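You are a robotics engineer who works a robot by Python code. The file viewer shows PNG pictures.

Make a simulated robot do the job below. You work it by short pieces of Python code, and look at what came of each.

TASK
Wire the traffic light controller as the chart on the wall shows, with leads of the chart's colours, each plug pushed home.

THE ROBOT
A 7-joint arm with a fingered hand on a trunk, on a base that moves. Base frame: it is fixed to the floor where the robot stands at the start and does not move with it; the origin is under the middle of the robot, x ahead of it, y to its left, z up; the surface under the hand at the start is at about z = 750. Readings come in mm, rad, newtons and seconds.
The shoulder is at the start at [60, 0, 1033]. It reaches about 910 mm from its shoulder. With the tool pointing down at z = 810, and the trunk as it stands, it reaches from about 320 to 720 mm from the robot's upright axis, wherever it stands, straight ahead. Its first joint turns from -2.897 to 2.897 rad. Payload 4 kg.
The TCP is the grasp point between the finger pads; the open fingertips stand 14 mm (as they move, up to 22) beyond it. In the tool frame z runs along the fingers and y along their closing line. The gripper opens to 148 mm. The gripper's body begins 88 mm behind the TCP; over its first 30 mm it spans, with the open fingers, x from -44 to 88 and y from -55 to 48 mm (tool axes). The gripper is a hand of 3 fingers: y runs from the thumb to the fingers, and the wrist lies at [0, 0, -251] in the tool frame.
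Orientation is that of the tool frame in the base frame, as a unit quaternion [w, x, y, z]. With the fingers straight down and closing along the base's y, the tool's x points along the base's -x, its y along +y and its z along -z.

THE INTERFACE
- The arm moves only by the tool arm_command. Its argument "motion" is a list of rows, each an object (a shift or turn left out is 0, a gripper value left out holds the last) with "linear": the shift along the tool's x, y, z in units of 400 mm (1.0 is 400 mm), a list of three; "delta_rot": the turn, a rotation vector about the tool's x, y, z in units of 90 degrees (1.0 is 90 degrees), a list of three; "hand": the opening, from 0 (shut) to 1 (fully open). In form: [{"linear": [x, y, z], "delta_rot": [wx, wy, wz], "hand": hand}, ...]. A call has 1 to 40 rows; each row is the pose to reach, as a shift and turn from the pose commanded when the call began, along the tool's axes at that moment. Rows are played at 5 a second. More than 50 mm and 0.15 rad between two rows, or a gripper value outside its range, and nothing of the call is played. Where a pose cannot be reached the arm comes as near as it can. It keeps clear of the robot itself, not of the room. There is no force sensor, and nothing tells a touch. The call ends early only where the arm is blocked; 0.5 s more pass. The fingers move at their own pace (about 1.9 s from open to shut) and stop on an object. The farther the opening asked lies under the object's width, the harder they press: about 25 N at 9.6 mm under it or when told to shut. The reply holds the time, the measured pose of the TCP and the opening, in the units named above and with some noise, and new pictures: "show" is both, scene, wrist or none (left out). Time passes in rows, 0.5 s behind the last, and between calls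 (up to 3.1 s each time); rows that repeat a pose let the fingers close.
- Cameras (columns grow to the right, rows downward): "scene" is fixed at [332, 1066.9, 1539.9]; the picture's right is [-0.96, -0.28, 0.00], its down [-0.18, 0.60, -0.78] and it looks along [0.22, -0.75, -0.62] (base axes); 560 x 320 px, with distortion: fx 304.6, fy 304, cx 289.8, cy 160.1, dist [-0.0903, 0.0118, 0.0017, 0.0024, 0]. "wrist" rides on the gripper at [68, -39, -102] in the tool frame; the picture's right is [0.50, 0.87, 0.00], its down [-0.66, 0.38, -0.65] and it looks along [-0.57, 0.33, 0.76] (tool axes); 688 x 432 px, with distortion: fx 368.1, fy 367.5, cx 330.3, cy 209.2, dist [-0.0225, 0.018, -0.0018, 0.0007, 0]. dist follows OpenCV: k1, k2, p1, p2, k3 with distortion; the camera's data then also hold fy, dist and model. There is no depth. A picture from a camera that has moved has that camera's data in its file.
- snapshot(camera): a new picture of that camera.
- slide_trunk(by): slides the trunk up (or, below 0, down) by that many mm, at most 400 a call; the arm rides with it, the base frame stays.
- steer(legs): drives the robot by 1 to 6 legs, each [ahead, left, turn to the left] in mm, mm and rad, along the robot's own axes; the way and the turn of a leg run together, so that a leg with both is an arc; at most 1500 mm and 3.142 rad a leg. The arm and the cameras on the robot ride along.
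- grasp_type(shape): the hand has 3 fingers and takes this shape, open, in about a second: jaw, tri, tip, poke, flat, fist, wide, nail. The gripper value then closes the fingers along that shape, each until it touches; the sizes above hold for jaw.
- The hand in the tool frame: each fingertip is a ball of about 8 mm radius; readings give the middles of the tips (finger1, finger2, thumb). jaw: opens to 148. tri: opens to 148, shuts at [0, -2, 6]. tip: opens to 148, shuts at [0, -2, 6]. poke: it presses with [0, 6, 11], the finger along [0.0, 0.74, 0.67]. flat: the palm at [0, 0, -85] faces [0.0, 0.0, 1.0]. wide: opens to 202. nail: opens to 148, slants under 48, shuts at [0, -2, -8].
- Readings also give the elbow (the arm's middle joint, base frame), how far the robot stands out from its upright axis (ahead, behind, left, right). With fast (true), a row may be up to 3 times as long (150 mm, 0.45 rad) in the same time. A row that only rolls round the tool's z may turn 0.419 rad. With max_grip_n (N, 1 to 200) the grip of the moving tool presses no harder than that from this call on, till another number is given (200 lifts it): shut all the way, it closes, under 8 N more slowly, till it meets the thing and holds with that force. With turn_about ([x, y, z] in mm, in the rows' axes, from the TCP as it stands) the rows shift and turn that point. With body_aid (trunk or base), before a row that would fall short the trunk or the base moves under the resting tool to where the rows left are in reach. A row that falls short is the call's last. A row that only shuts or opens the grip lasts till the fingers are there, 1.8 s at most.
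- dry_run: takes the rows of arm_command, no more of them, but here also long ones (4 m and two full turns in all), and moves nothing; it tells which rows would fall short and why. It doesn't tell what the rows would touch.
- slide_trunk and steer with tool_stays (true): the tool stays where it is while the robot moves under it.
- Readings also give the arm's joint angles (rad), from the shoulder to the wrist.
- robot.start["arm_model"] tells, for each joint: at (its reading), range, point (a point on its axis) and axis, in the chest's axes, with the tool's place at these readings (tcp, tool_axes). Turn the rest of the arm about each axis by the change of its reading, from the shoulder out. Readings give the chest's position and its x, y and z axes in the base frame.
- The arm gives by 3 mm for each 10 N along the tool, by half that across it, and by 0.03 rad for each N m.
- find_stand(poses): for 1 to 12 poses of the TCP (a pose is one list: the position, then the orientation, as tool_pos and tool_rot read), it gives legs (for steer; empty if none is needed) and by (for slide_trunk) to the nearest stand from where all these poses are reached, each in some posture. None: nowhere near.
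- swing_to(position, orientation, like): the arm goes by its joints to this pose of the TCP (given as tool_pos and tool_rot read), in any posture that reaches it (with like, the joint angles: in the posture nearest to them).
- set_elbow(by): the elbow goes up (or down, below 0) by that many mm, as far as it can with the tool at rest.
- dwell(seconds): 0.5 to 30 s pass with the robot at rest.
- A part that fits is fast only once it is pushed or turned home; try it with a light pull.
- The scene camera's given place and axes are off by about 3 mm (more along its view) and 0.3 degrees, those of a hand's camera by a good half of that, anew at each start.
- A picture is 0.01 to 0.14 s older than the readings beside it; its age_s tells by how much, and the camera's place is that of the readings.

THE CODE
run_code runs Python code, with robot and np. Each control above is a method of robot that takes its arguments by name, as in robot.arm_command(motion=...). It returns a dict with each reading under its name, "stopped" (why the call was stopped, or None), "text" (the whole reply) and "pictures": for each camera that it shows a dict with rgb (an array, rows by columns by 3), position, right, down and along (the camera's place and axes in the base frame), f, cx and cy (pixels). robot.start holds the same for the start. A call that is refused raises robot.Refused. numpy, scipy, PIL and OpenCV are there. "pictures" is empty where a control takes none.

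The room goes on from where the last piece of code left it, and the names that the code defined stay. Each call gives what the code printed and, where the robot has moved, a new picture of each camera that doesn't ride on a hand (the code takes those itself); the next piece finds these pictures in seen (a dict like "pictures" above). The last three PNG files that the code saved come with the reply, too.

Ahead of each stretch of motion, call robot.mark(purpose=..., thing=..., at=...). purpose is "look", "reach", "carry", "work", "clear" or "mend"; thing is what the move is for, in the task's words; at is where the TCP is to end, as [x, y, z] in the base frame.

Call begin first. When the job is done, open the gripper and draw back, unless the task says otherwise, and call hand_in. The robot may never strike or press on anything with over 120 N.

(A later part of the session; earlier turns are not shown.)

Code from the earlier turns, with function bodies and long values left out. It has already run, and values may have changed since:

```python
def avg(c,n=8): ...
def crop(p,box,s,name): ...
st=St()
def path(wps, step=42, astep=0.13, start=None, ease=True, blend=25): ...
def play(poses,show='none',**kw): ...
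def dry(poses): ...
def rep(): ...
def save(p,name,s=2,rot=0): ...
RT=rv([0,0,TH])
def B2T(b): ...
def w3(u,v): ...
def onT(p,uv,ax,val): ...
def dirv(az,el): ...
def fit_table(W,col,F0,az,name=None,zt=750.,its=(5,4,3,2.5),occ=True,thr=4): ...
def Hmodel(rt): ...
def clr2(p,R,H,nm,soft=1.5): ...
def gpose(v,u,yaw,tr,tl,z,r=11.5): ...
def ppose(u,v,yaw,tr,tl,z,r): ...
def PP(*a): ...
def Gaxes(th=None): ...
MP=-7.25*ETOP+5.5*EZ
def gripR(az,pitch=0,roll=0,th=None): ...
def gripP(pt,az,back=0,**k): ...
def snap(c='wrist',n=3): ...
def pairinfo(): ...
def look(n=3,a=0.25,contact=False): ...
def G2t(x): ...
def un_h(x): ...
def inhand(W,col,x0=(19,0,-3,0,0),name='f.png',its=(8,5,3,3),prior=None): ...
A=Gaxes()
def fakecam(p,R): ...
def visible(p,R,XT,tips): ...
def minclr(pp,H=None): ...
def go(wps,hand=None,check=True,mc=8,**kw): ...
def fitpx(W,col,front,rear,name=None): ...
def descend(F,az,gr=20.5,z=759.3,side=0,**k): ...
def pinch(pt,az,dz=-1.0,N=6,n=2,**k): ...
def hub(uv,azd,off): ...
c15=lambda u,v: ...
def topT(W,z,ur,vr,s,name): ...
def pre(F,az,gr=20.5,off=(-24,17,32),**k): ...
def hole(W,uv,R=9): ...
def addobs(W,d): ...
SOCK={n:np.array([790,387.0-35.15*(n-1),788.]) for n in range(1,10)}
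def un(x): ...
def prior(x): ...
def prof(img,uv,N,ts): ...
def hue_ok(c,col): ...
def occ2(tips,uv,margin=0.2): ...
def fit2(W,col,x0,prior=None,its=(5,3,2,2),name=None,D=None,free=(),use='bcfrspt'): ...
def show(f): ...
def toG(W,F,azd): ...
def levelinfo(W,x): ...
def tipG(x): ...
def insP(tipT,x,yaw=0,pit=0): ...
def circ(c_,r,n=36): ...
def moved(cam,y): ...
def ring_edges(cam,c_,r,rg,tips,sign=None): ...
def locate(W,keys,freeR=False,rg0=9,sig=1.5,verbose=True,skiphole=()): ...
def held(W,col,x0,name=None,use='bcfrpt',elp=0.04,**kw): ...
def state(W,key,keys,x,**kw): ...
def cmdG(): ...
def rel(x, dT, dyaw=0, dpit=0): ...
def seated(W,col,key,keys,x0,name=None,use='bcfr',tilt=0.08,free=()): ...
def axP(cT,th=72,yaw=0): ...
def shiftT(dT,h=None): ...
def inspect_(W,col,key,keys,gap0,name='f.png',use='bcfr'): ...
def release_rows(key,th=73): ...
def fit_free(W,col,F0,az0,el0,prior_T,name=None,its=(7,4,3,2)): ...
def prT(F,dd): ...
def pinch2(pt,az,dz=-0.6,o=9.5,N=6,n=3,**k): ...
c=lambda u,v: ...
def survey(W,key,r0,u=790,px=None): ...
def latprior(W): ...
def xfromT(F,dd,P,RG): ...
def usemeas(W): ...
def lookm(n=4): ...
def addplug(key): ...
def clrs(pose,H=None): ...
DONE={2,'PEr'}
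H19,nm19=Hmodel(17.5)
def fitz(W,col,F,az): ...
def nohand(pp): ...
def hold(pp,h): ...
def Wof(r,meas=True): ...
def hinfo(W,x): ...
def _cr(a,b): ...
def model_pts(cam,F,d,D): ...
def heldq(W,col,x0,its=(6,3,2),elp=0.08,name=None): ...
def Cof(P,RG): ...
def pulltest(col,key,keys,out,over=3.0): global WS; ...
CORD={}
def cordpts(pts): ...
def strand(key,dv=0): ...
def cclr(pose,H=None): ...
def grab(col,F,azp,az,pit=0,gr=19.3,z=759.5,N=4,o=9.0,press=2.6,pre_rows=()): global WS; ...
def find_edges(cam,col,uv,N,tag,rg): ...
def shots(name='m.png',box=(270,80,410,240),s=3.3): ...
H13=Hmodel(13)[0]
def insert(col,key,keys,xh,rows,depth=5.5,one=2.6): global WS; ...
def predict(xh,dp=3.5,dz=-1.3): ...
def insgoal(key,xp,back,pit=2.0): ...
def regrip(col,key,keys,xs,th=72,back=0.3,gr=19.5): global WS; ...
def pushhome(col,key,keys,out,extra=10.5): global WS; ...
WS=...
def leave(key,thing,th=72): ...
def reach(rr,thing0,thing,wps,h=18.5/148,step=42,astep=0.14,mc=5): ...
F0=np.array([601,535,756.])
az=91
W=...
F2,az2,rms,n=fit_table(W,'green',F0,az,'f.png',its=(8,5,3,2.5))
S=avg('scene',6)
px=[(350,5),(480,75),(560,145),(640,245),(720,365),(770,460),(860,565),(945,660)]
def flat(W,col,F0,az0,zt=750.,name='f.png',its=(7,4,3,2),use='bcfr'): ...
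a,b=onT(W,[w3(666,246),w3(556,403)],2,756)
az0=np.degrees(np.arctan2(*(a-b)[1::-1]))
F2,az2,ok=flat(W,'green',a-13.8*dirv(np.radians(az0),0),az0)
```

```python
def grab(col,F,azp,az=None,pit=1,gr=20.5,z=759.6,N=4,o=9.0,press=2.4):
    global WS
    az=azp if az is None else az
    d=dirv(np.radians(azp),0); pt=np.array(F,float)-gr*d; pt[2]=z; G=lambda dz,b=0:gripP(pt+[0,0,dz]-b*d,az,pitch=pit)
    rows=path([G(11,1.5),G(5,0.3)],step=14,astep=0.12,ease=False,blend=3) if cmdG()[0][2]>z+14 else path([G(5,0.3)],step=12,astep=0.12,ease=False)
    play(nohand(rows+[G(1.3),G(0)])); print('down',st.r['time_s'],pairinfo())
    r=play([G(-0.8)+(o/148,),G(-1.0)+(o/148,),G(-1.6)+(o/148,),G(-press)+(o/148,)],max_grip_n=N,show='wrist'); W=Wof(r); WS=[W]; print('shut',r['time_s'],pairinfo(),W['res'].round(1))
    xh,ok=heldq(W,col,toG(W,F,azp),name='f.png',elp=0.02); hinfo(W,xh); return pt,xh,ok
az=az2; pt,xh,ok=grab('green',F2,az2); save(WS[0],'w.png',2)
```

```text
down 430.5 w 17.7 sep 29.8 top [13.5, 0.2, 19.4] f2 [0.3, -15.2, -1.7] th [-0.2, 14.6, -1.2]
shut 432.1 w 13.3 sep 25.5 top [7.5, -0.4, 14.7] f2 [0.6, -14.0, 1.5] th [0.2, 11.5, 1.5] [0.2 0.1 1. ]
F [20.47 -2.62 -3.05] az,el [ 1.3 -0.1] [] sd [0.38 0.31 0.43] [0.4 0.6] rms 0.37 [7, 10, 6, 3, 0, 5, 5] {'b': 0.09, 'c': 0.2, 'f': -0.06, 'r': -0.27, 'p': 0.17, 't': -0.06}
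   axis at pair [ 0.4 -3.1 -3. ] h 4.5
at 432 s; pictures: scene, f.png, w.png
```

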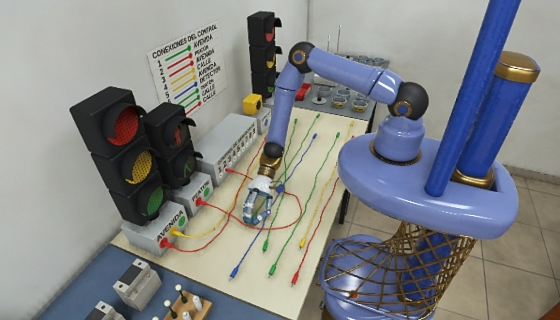

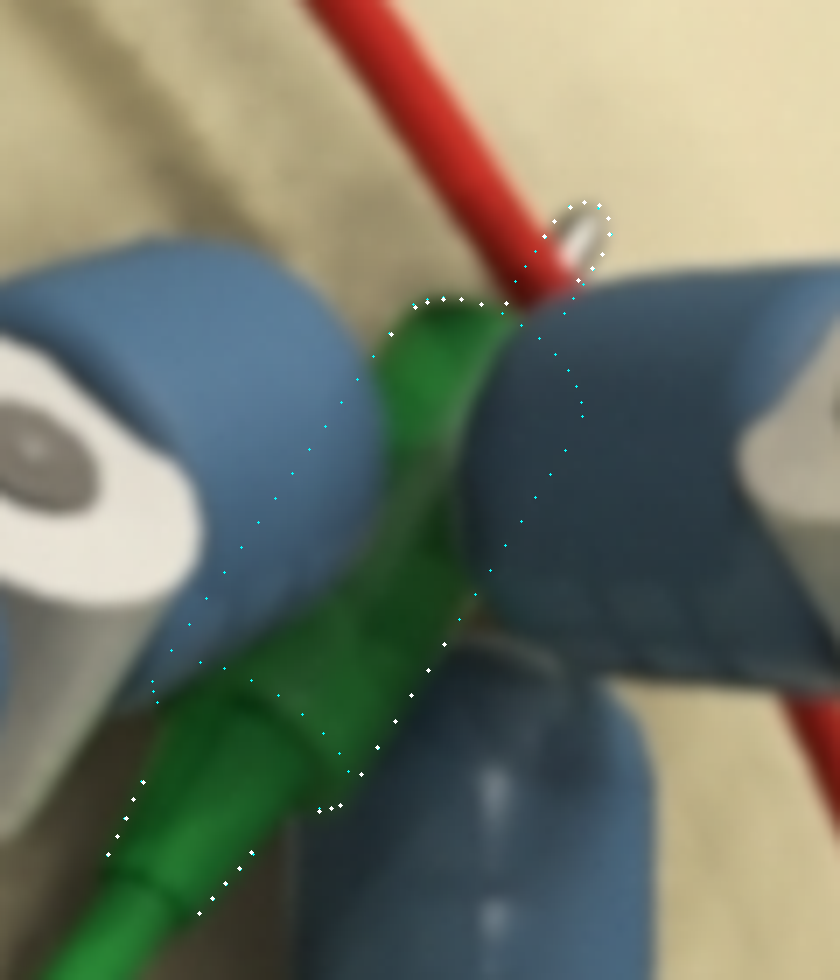

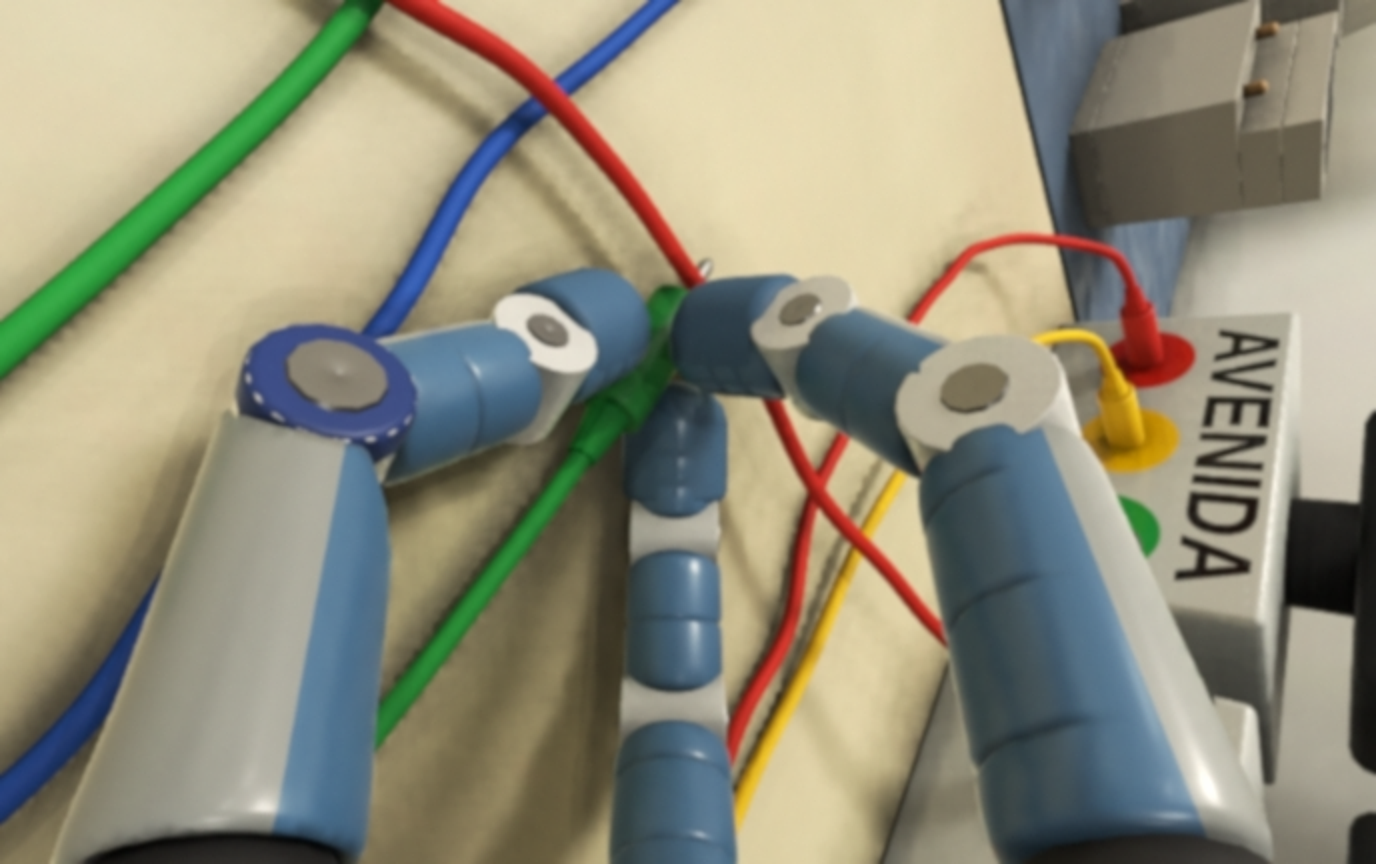

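```python
def touchrows(p2,az2,pit=1,z=759.6,press=2.6): 
    G=lambda dz:gripP([p2[0],p2[1],z+dz],az2,pitch=pit); return [G(-0.8),G(-press),G(-press)]
p2=np.array([640,490,760.6]); a2=3
rows=[gripP([pt[0],pt[1],759.8],az,pitch=1)]
rows=nohand(rows+path([gripP([612,512,760.8],58,pitch=1),gripP(p2,a2,pitch=1)],start=rows[-1],step=30,astep=0.146,blend=8,ease=False)+touchrows(p2,a2))
print(len(rows),minclr(rows,H13),dry(rows)[:25])
robot.mark(purpose='carry',thing='green lead, plug to PEATÓN green',at=insP(SOCK['PEg']-[7,0,0],xh)[0].round(0).tolist())
r=play(rows,show='wrist'); W=Wof(r); WS=[W]; print(r['time_s'],pairinfo(),W['res'].round(1)); x0=xh.copy(); x0[4]=-np.radians(1)
xh,ok=heldq(W,'green',x0,name='f.png',elp=0.02); hinfo(W,xh); save(W,'w.png',2)
```

```text
15 98.8 every row is in reach
fin
435.4 w 11.8 sep 23.5 top [7.9, 0.1, 13.7] f2 [0.7, -12.1, 1.6] th [0.2, 11.5, 1.5] [-1.   0.7  1.3]
F [21.15 -0.61 -3.85] az,el [ 5.  -1.1] [] sd [0.42 0.32 0.47] [0.4 0.5] rms 0.3 [7, 10, 8, 3, 0, 10, 5] {'b': 0.28, 'c': 0.14, 'f': 0.02, 'r': -0.32, 'p': 0.02, 't': 0.04}
   axis at pair [ 0.4 -2.4 -3.5] h 5.0
at 435 s; pictures: scene, f.png, w.png
```

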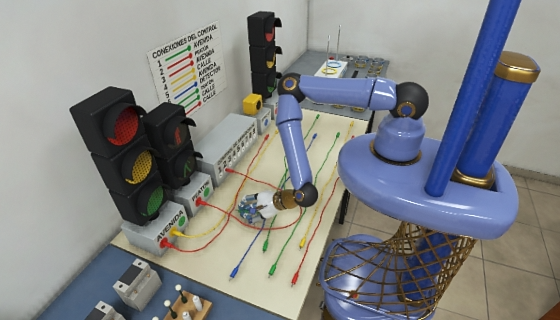

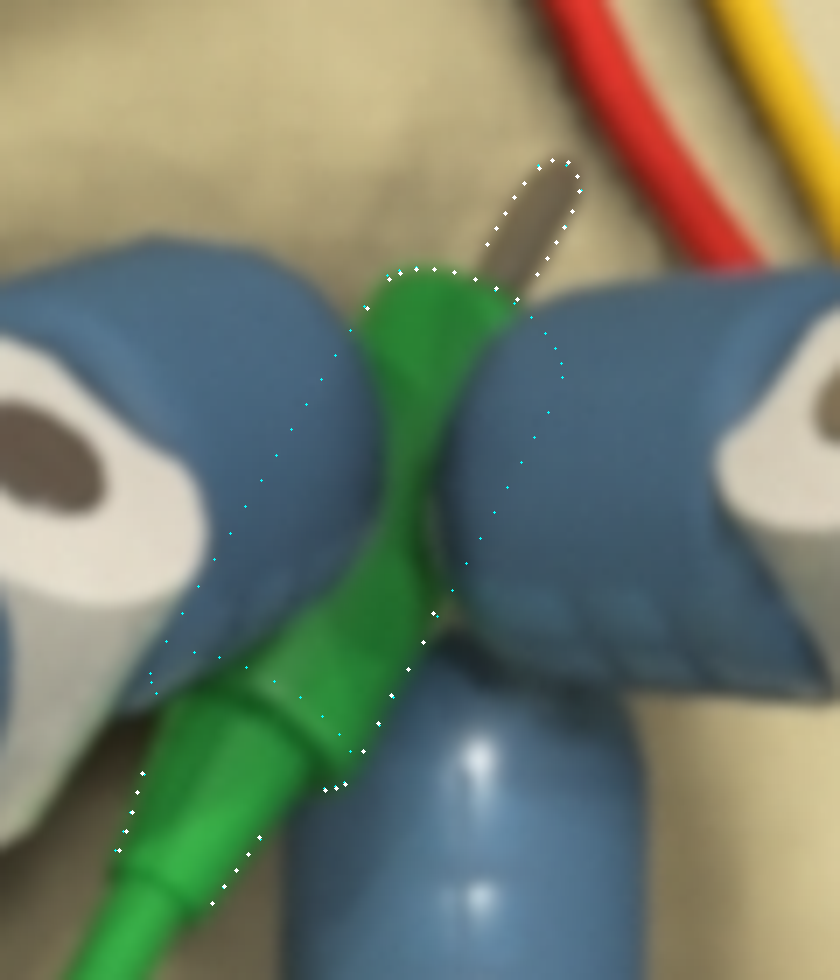

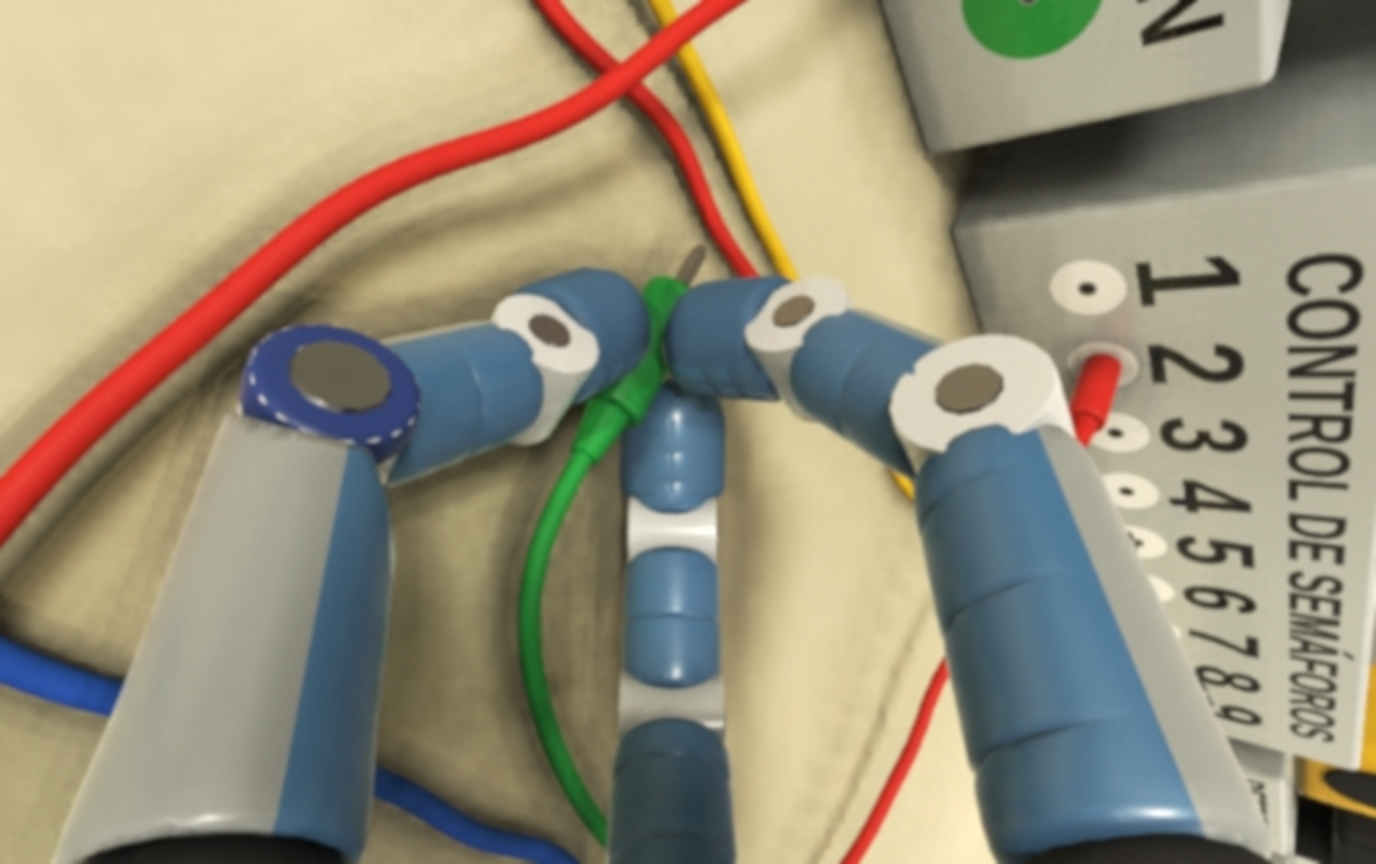

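```python
EB={'green':0.2,'red':0.,'yellow':0.,'blue':0.1}
if 'find_edges1' not in globals(): find_edges1=find_edges
def find_edges(cam,col,uv,N,tag,rg):
    e=find_edges1(cam,col,uv,N,tag,rg); return e+EB[col]*np.isin(tag,list('bcfr'))
def heldq(W,col,x0,its=(6,3,2),elp=0.08,name=None):
    lp=latprior(W); x0=np.array(x0,float)
    f=fit2(W,col,x0,prior=lambda y:[lp(y)[0]*0.7,(y[1]-(y[0]-0.5)*np.tan(y[3])+1.8)/0.5,(y[4]-x0[4])/elp],use='bcfrpt',name=name,its=its); show(f); n=f['n']
    return f['x'][:5],(n['b']+n['c']+n['f']+n['r']>=12 and f['rms']<0.9)
xh,ok=heldq(W,'green',xh,elp=0.02); hinfo(W,xh)
SOCK['PEg']=np.array([790,483.5,788.3])
def hop2(key,xh,p2,a2,pit=1,via=None,z=759.6,dp=3.5,dyaw=1.5):
    xp=predict(xh,dp=dp); xp[1]+=xp[0]*np.radians(dyaw); xp[3]+=np.radians(dyaw)
    goal=insgoal(key,xp,7.5); ga=insgoal(key,xp,13); d=dirv(np.radians(a2),0); p=np.array([p2[0],p2[1],z])
    rows=[gripP(p+[0,0,0.5],a2,pitch=pit),gripP(p+[0,0,6]+1.0*d,a2,pitch=pit)]
    Pg=B2T(ga[0]+ga[1]@MP); v=via if via is not None else [(p+(Pg-p)*0.3)*[1,1,0]+[0,0,786]]
    wps=[gripP(q,a2+(-np.degrees(xp[3])-a2)*(i+1)/(len(v)+1),pitch=0) for i,q in enumerate(v)]
    pp=path(wps+[ga],start=rows[-1],step=33,astep=0.145,blend=8,ease=False)
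    last=pp[-2][0] if len(pp)>1 else rows[-1][0]
    if np.linalg.norm(last-ga[0])>22: pp=pp[:-1]+[insgoal(key,xp,19)]
    else: pp=pp
    rows=nohand(rows+pp+[goal])
    return rows,xp,goal
rows,xp,goal=hop2('PEg',xh,p2,a2)
print(len(rows),[float(minclr([q],H13)) for q in rows],[cclr(q,H13) for q in rows],[B2T(q[0]+q[1]@MP).round(0).tolist() for q in rows],dry(rows)[:30])
```

```text
F [20.65 -0.19 -3.22] az,el [ 4.8 -1.4] [] sd [0.31 0.24 0.35] [0.4 0.5] rms 0.27 [7, 10, 8, 3, 0, 10, 5] {'b': 0.22, 'c': 0.09, 'f': -0.0, 'r': -0.3, 'p': 0.05, 't': 0.08}
   axis at pair [ 0.4 -1.9 -2.7] h 4.3
7 [98.8, 97.7, 77.8, 57.6, 38.0, 24.6, 17.2] [{}, {}, {}, {}, {}, {}, {'PEr': (11.6, 'th')}] [[640.0, 490.0, 760.0], [641.0, 490.0, 766.0], [663.0, 489.0, 781.0], [689.0, 488.0, 787.0], [716.0, 487.0, 789.0], [737.0, 486.0, 791.0], [748.0, 486.0, 791.0]] every row is in reach
fingerti
at 435 s; pictures: scene
```

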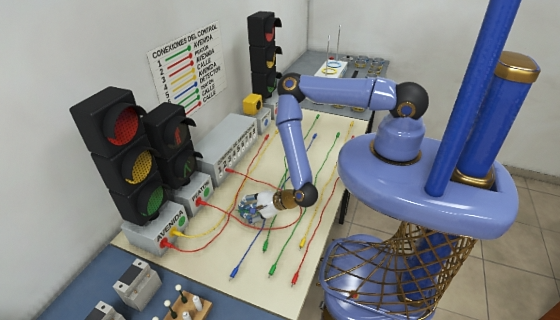

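```python
xh,W=insert('green','PEg',['PEg'],xp,rows); shots(); save(WS[-1],'w.png',2)
if W is not None: xs,gap,dd,P,RG=seated(W,'green','PEg',['PEg'],xh,'f.png'); print('lag',(P-cmdG()[0]).round(2))
```

```text
437.1 w 10.8 sep 23.2 top [7.9, 0.1, 13.7] f2 [-0.1, -11.6, 0.5] th [1.3, 11.6, -0.3]
F [20.9  -0.68 -4.11] az,el [3.2 3.3] [] sd [0.3  0.23 0.34] [0.4 0.5] rms 0.28 [8, 10, 8, 3, 0, 10, 5] {'b': 0.23, 'c': -0.03, 'f': -0.02, 'r': -0.3, 'p': 0.25, 't': 0.05}
   axis at pair [ 0.6 -1.8 -5.3] h 5.3
holes ['PEg'] rings {'PEg': 35} shift [ 0.37  0.71 -0.08] rot [ 0.8 -2.9 -4. ] [] rms 0.76
tip rel socket [-6.99 -1.63 -1.79] plug yaw,pitch [-3.4  3.4]
439.3 w 8.9 sep 21.7 top [11.0, -0.2, 15.0] f2 [0.3, -11.4, 0.0] th [1.8, 10.2, 1.0]
holes [] rings {'PEg': 17} shift [ 0.82  0.34 -1.23] rot [ 1.2 -1.  -0.3] [] rms 0.38
F [23.66 -1.37 -3.91] az,el [3.1 2. ] [] sd [0.94 0.4  0.41] [4.6 4.4] rms 0.26 [0, 0, 3, 0, 0, 0, 0] {'f': -0.0}
GAP 5.39 yaw,pitch [-3.3  2.1] pair mid - axis [-0.   2.   5.2] pair rel socket [-27.8   3.6   4.2]
lag [ 0.56  0.47 -1.13]
at 439 s; pictures: scene, m.png, w.png, f.png
```

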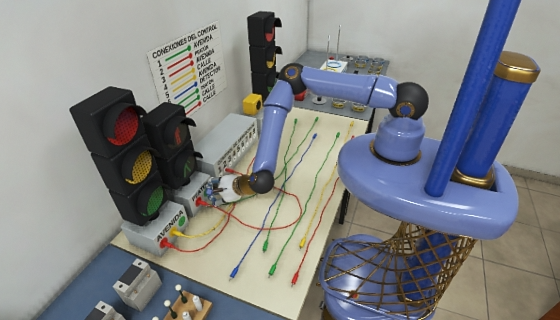

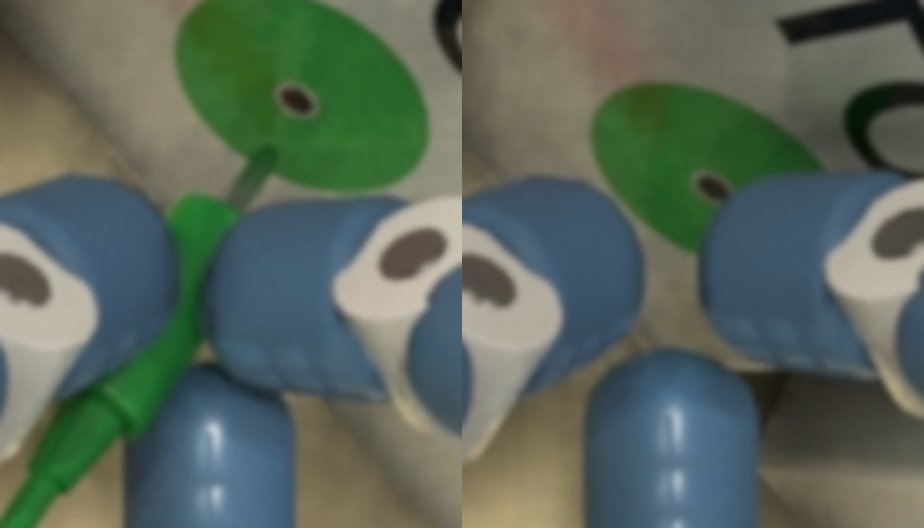

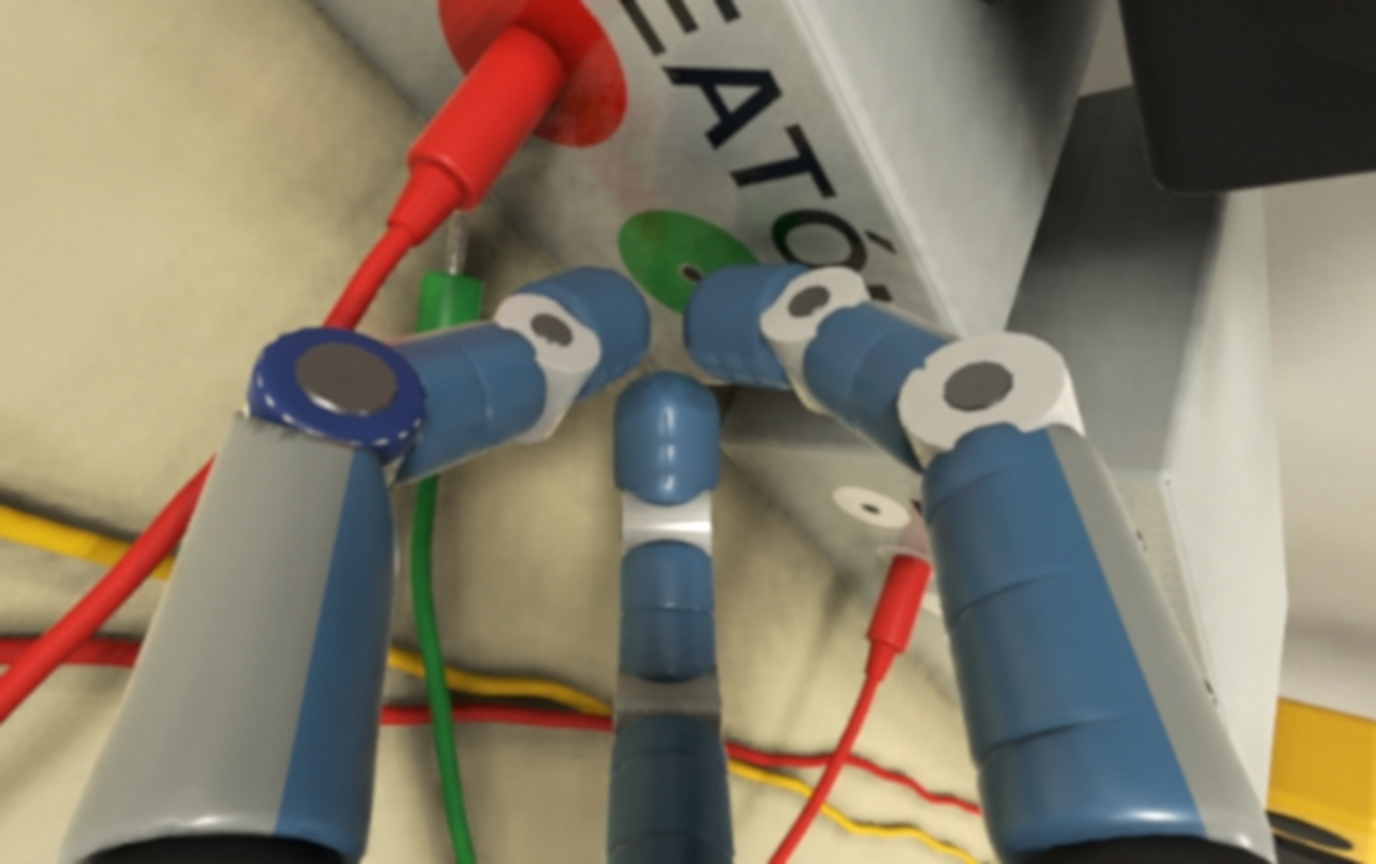

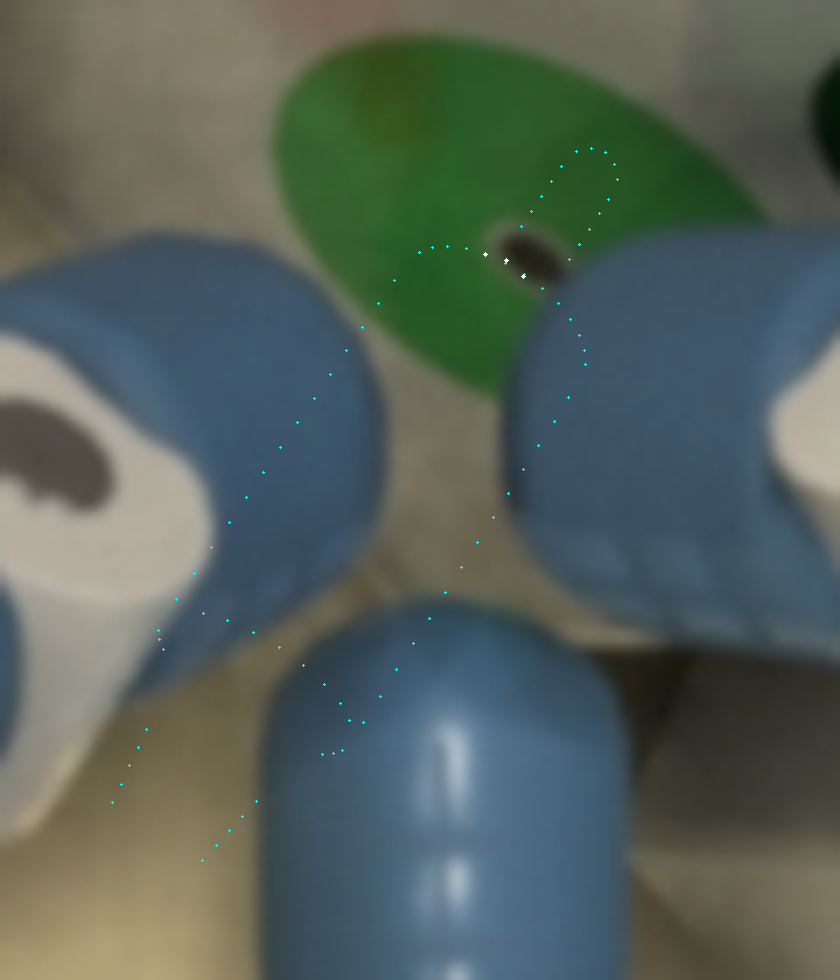

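```python
W=look(3); Fg,azg=fitpx(W,'green',(452,282),(442,400),'g.png')
print('cord',onT(W,[w3(428,490),w3(424,570),w3(440,700),w3(465,850)],2,753).round(0).tolist())
print('yellow',onT(W,[w3(400,660),w3(520,688),w3(600,708)],2,752).round(0).tolist(),'red',onT(W,[w3(400,716),w3(600,722)],2,752).round(0).tolist())
print(survey(W,'PEg',17.15,px=w3(693,273)))
pt=Fg-20.3*dirv(np.radians(azg),0); pt[2]=759; print(pt.round(1),clrs(gripP(pt,azg,pitch=1),H19),cclr(gripP(pt,azg,pitch=1)))
```

```text
green [766.5 509.9 756. ] 28.6 init [766.  509.8 756. ] 31.0 rms 0.24 20
cord [[730.0, 488.0, 753.0], [716.0, 479.0, 753.0], [695.0, 459.0, 753.0], [669.0, 433.0, 753.0]]
yellow [[698.0, 472.0, 752.0], [704.0, 440.0, 752.0], [709.0, 412.0, 752.0]] red [[689.0, 465.0, 752.0], [706.0, 410.0, 752.0]]
PEg [790.   482.31 788.56] r 17.37 16 rms 0.56 cam [705.  561.7 890.7]
(array([790.        , 482.31280624, 788.56285163]), np.float64(17.373272651053913))
[748.7 500.2 759. ] {'plugPEr': (12.5, 'f1')} {'PEr': (7.8, 'th')}
at 439 s; pictures: g.png
```

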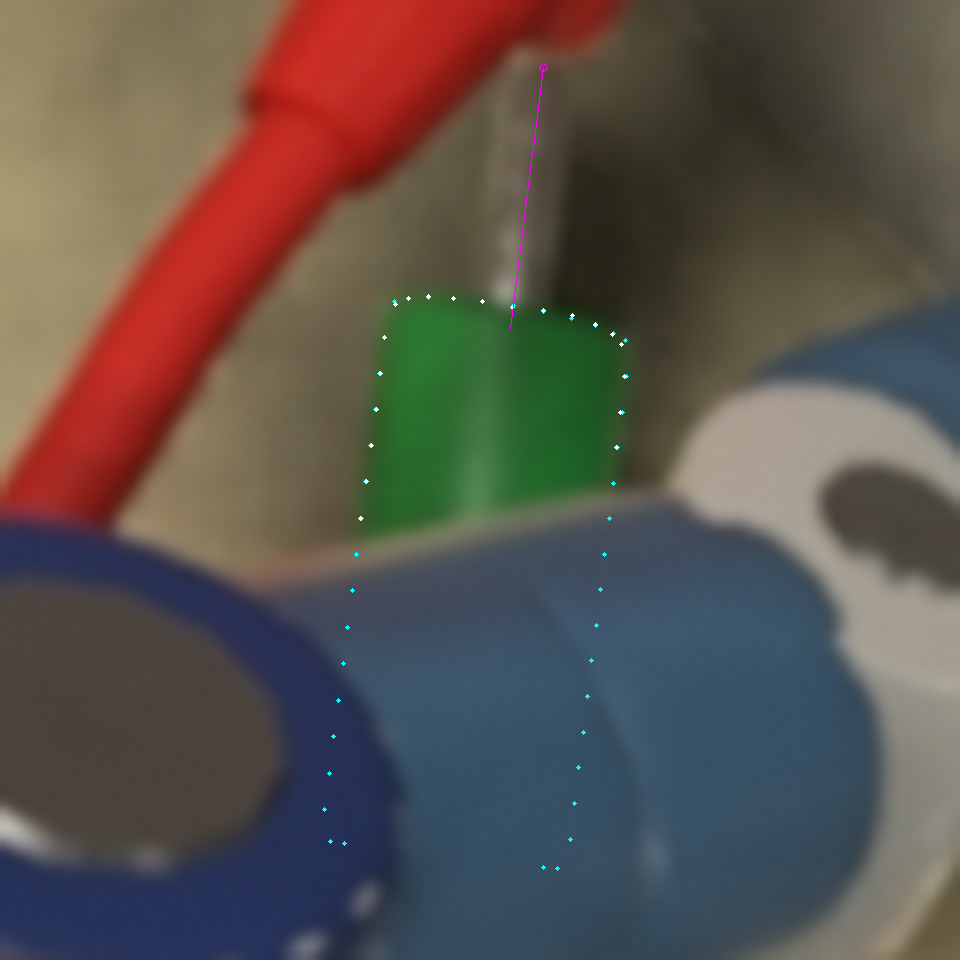

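```python
def repinch(col,F,az,thing,purpose='mend',gr=20.3,N=4,pit=1,vias=None):
    global W
    d=dirv(np.radians(az),0); l=np.array([-d[1],d[0],0]); pt=np.array(F)-gr*d; pt[2]=759.6
    g1=gripP(pt-3*d+1.5*l+[0,0,9],az,pitch=pit)
    pp=hold(path((vias or [gripP(pt-9*d-4*l+[0,0,21],az*0.6,pitch=0)])+[g1],step=18,astep=0.145,blend=5),18.5/148)
    c=minclr(pp,H19); t=dry(pp); print(len(pp),c,t[:22])
    if c<2 or not t.startswith('every'): return None
    robot.mark(purpose=purpose,thing=thing,at=g1[0].round(0).tolist())
    play(pp,max_grip_n=200); W=look(2); print(W['res'].round(1))
    F2,az2,ok=flat(W,col,F,az)
    if not ok or np.linalg.norm(F2-F)>5: save(W,'w.png',2); return None
    pt,xh,ok=grab(col,F2,az2,gr=gr,N=N,pit=pit); save(WS[0],'w.png',2); return pt,az2,xh
SOCK['PEg']=np.array([790,482.8,788.3])
res=repinch('green',Fg,29.5,'green lead for PEATÓN, left plug')
```

```text
6 8.5 every row is in reach

[-0.1 -0.   0.1]
green F [768.  510.3 756. ] az 28.7 rms 0.28 [15, 8, 13, 3, 0, 0, 0]
down 442.0 w 19.4 sep 30.4 top [14.8, -0.3, 19.6] f2 [-0.3, -16.1, -1.2] th [-0.6, 14.3, -1.5]
shut 443.1 w 12.8 sep 25.0 top [7.0, -0.1, 14.4] f2 [1.3, -13.1, 1.8] th [-0.3, 11.9, 0.4] [-0.1  0.4  0.8]
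F [20.38 -0.64 -3.48] az,el [ 2.7 -1. ] [] sd [0.34 0.26 0.39] [0.4 0.7] rms 0.38 [6, 10, 8, 3, 0, 3, 2] {'b': 0.09, 'c': 0.1, 'f': -0.04, 'r': -0.6, 'p': -0.57, 't': 0.03}
   axis at pair [ 0.5 -1.6 -3.1] h 4.2
at 443 s; pictures: scene, f.png, w.png
```

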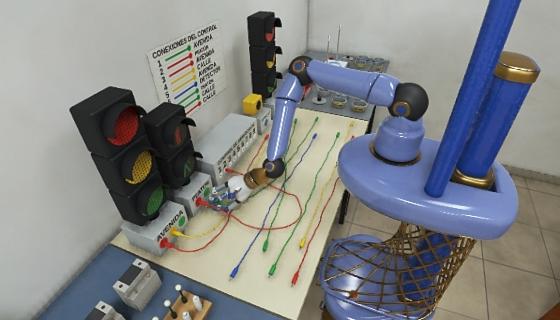

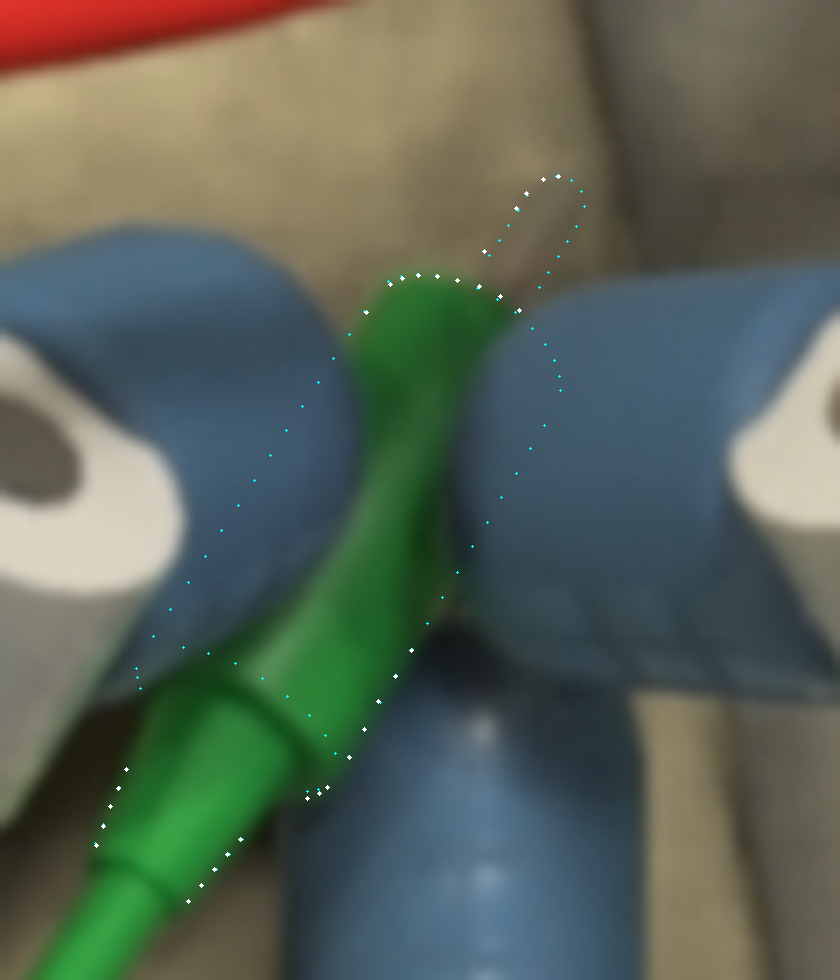

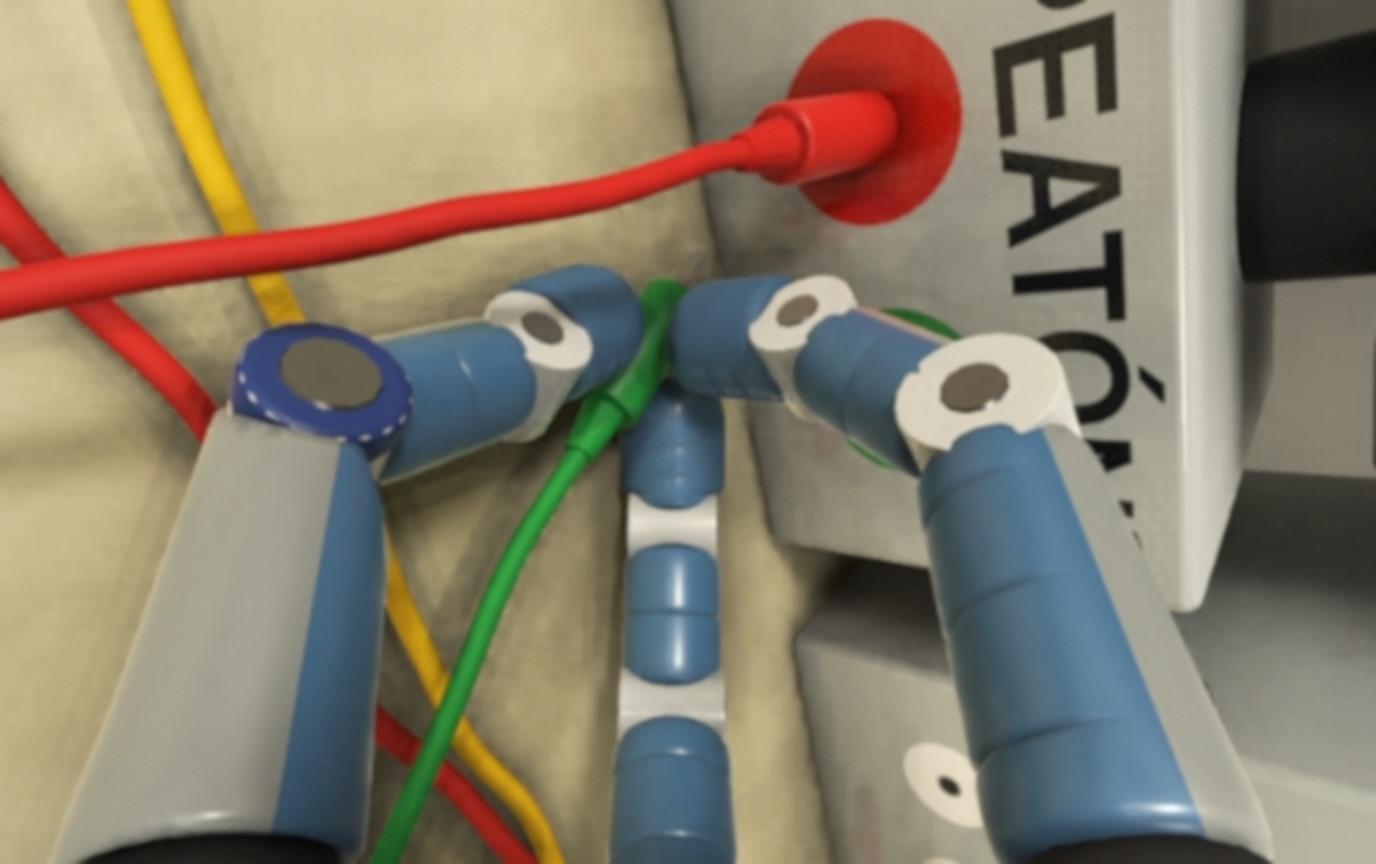

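```python
pt,az,xh=res; Wa=WS[0]
r=play(nohand([gripP(pt+[0,0,-4],az,pitch=1),gripP(pt+[0,0,-5],az,pitch=1),gripP(pt+[0,0,-5],az,pitch=1)]),show='wrist'); W=Wof(r); print(r['time_s'],pairinfo(),W['res'].round(1))
xh,ok=heldq(W,'green',xh,elp=0.02); hinfo(W,xh); WS=[Wa,W]; shots(box=(270,100,390,250),s=5.5)
```

```text
443.8 w 11.3 sep 22.4 top [7.0, -0.1, 14.4] f2 [1.4, -11.9, 2.4] th [0.6, 10.4, 0.7] [-1.3  0.3  2.9]
F [20.31 -1.22 -2.4 ] az,el [ 2.9 -1.2] [] sd [0.33 0.26 0.38] [0.4 0.6] rms 0.3 [6, 10, 6, 3, 0, 4, 3] {'b': 0.15, 'c': 0.16, 'f': 0.11, 'r': -0.2, 'p': -0.03, 't': -0.08}
   axis at pair [ 1.  -2.2 -2. ] h 3.6
at 444 s; pictures: scene, m.png
```

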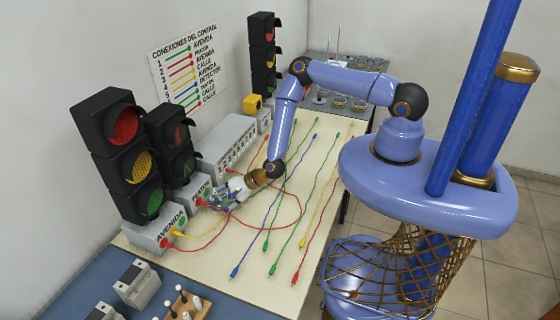

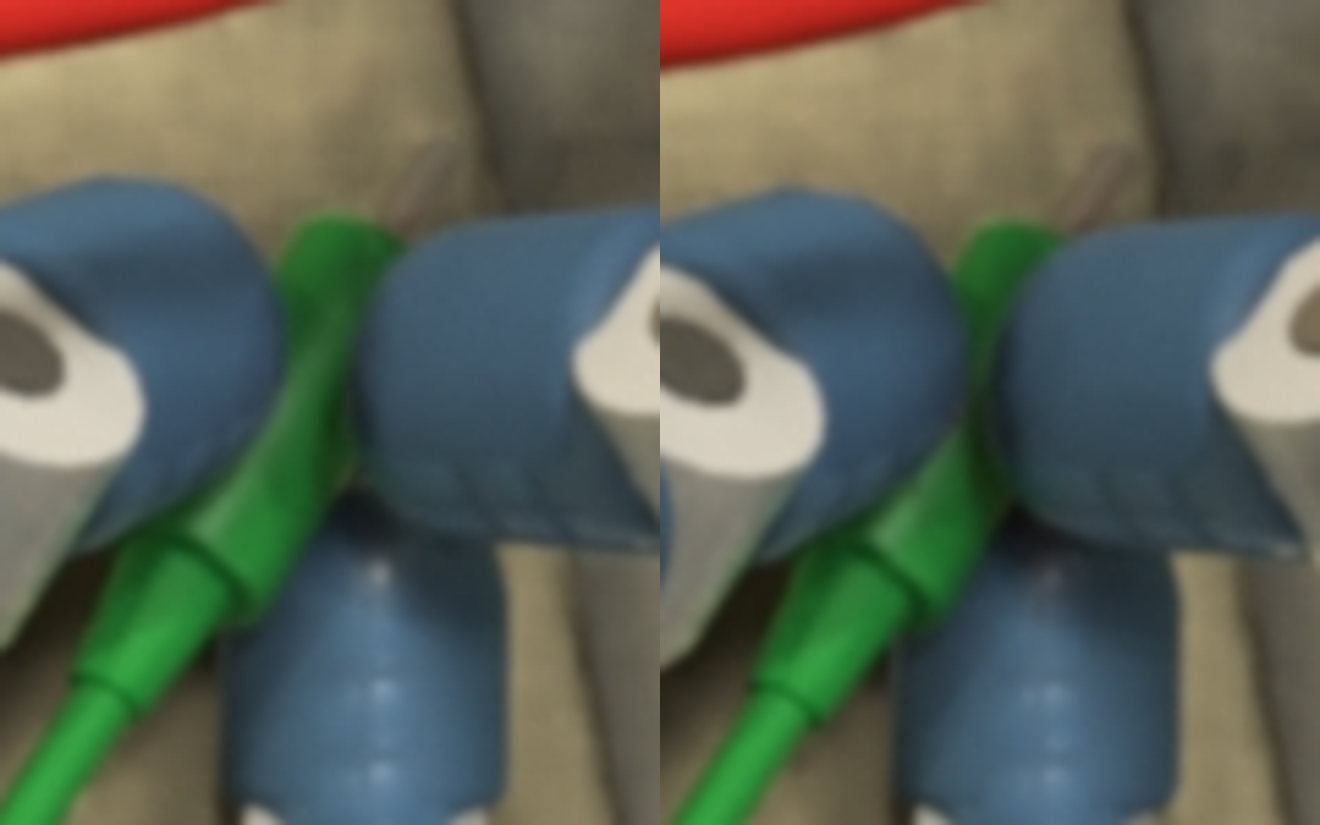

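```python
G=lambda dz,h:gripP(pt+[0,0,dz],az,pitch=1)+(h/148,)
play([G(-1.5,17.5),G(-0.2,17.5)],max_grip_n=2); print(st.r['time_s'],pairinfo())
r=play([G(-0.7,9),G(-1.2,9),G(-1.6,9),G(-1.6,9)],max_grip_n=2,show='wrist'); W=Wof(r); print(r['time_s'],pairinfo(),W['res'].round(1))
xh,ok=heldq(W,'green',xh,elp=0.02); hinfo(W,xh); WS=[Wa,W]; shots(box=(270,100,390,250),s=5.5)
```

```text
444.7 w 16.7 sep 28.3 top [7.9, 0.7, 15.9] f2 [0.2, -14.8, 1.8] th [-1.0, 13.4, 0.3]
445.8 w 12.5 sep 25.5 top [10.1, 0.6, 14.8] f2 [0.7, -13.1, 0.8] th [-0.6, 12.4, 0.4] [ 0.8 -0.4  0.7]
F [20.08 -1.87 -3.18] az,el [ 0.5 -0.9] [] sd [0.35 0.28 0.41] [0.6 0.9] rms 0.4 [10, 10, 6, 3, 0, 2, 1] {'b': 0.08, 'c': 0.21, 'f': 0.04, 'r': -0.41, 'p': -0.37, 't': -0.31}
   axis at pair [ 0.1 -2.  -2.9] h 3.4
at 446 s; pictures: scene, m.png
```

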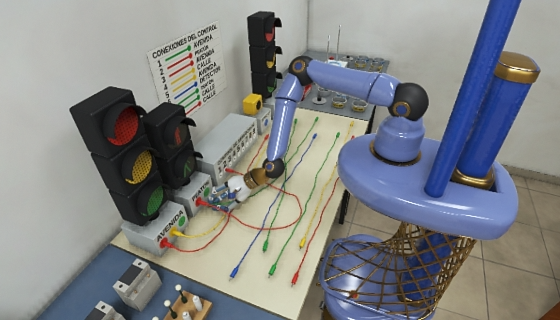

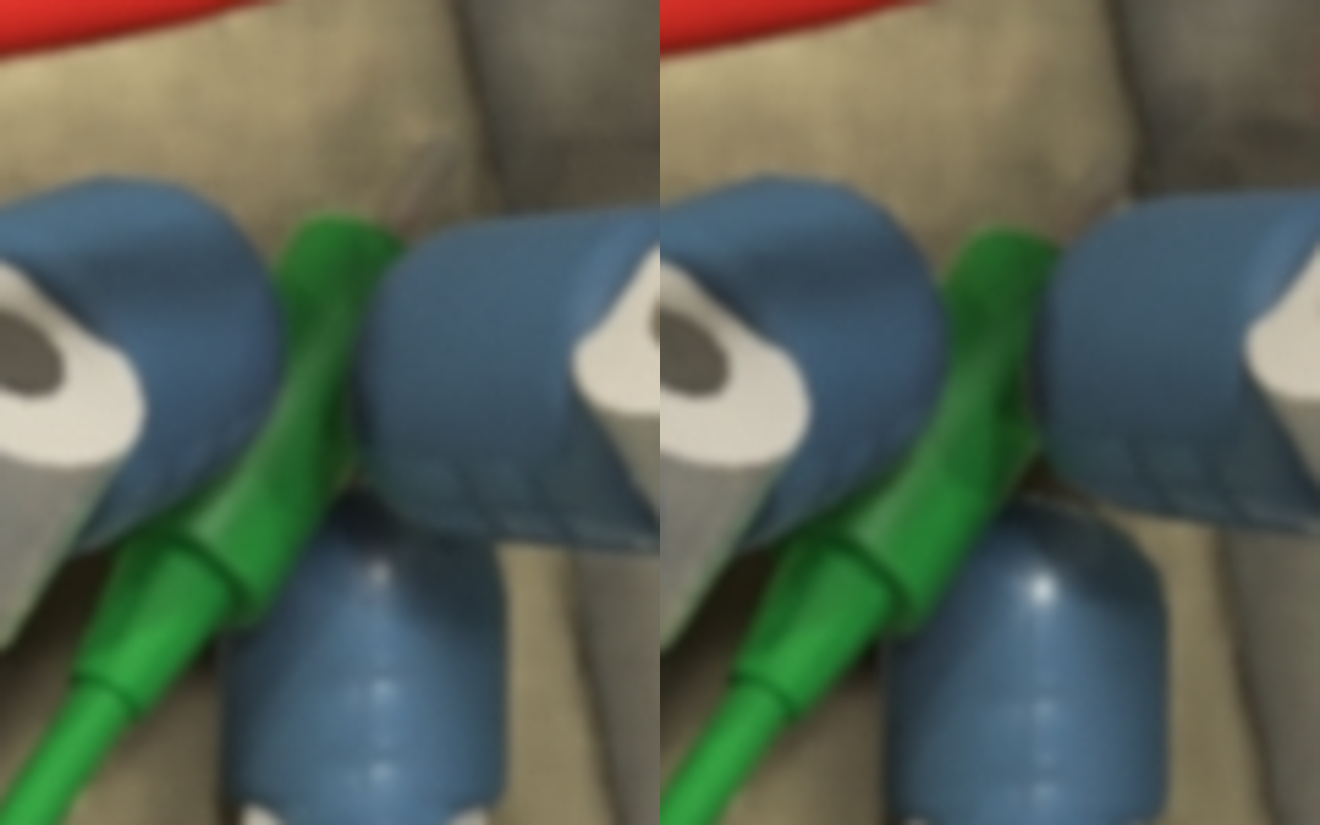

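```python
robot.mark(purpose='carry',thing='green lead, plug to PEATÓN green',at=insP(SOCK['PEg']-[7,0,0],xh)[0].round(0).tolist())
Wb=W; d=dirv(np.radians(az),0)
r=play(nohand([gripP(pt+[0,0,1],az,pitch=1),gripP(pt-1*d+[0,0,5],az,pitch=1),gripP(pt-2*d+[0,0,9],az-3,pitch=1)]),show='wrist'); W=Wof(r); print(r['time_s'],pairinfo(),W['res'].round(1))
xh,ok=heldq(W,'green',xh); hinfo(W,xh); WS=[Wb,W]; shots(box=(270,100,390,250),s=5.5)
```

```text
447.0 w 12.6 sep 25.5 top [10.1, 0.6, 14.8] f2 [0.7, -13.1, 0.8] th [-0.6, 12.4, 0.4] [ 1.8 -0.   0.1]
F [20.4  -1.88 -2.24] az,el [1.4 3.2] [] sd [0.44 0.3  0.43] [1.4 2.1] rms 0.58 [10, 10, 5, 3, 0, 5, 0] {'b': 0.33, 'c': -0.08, 'f': -0.01, 'r': -0.07, 'p': 0.78}
   axis at pair [ 0.1 -2.4 -3.4] h 3.9
at 447 s; pictures: scene, m.png
```

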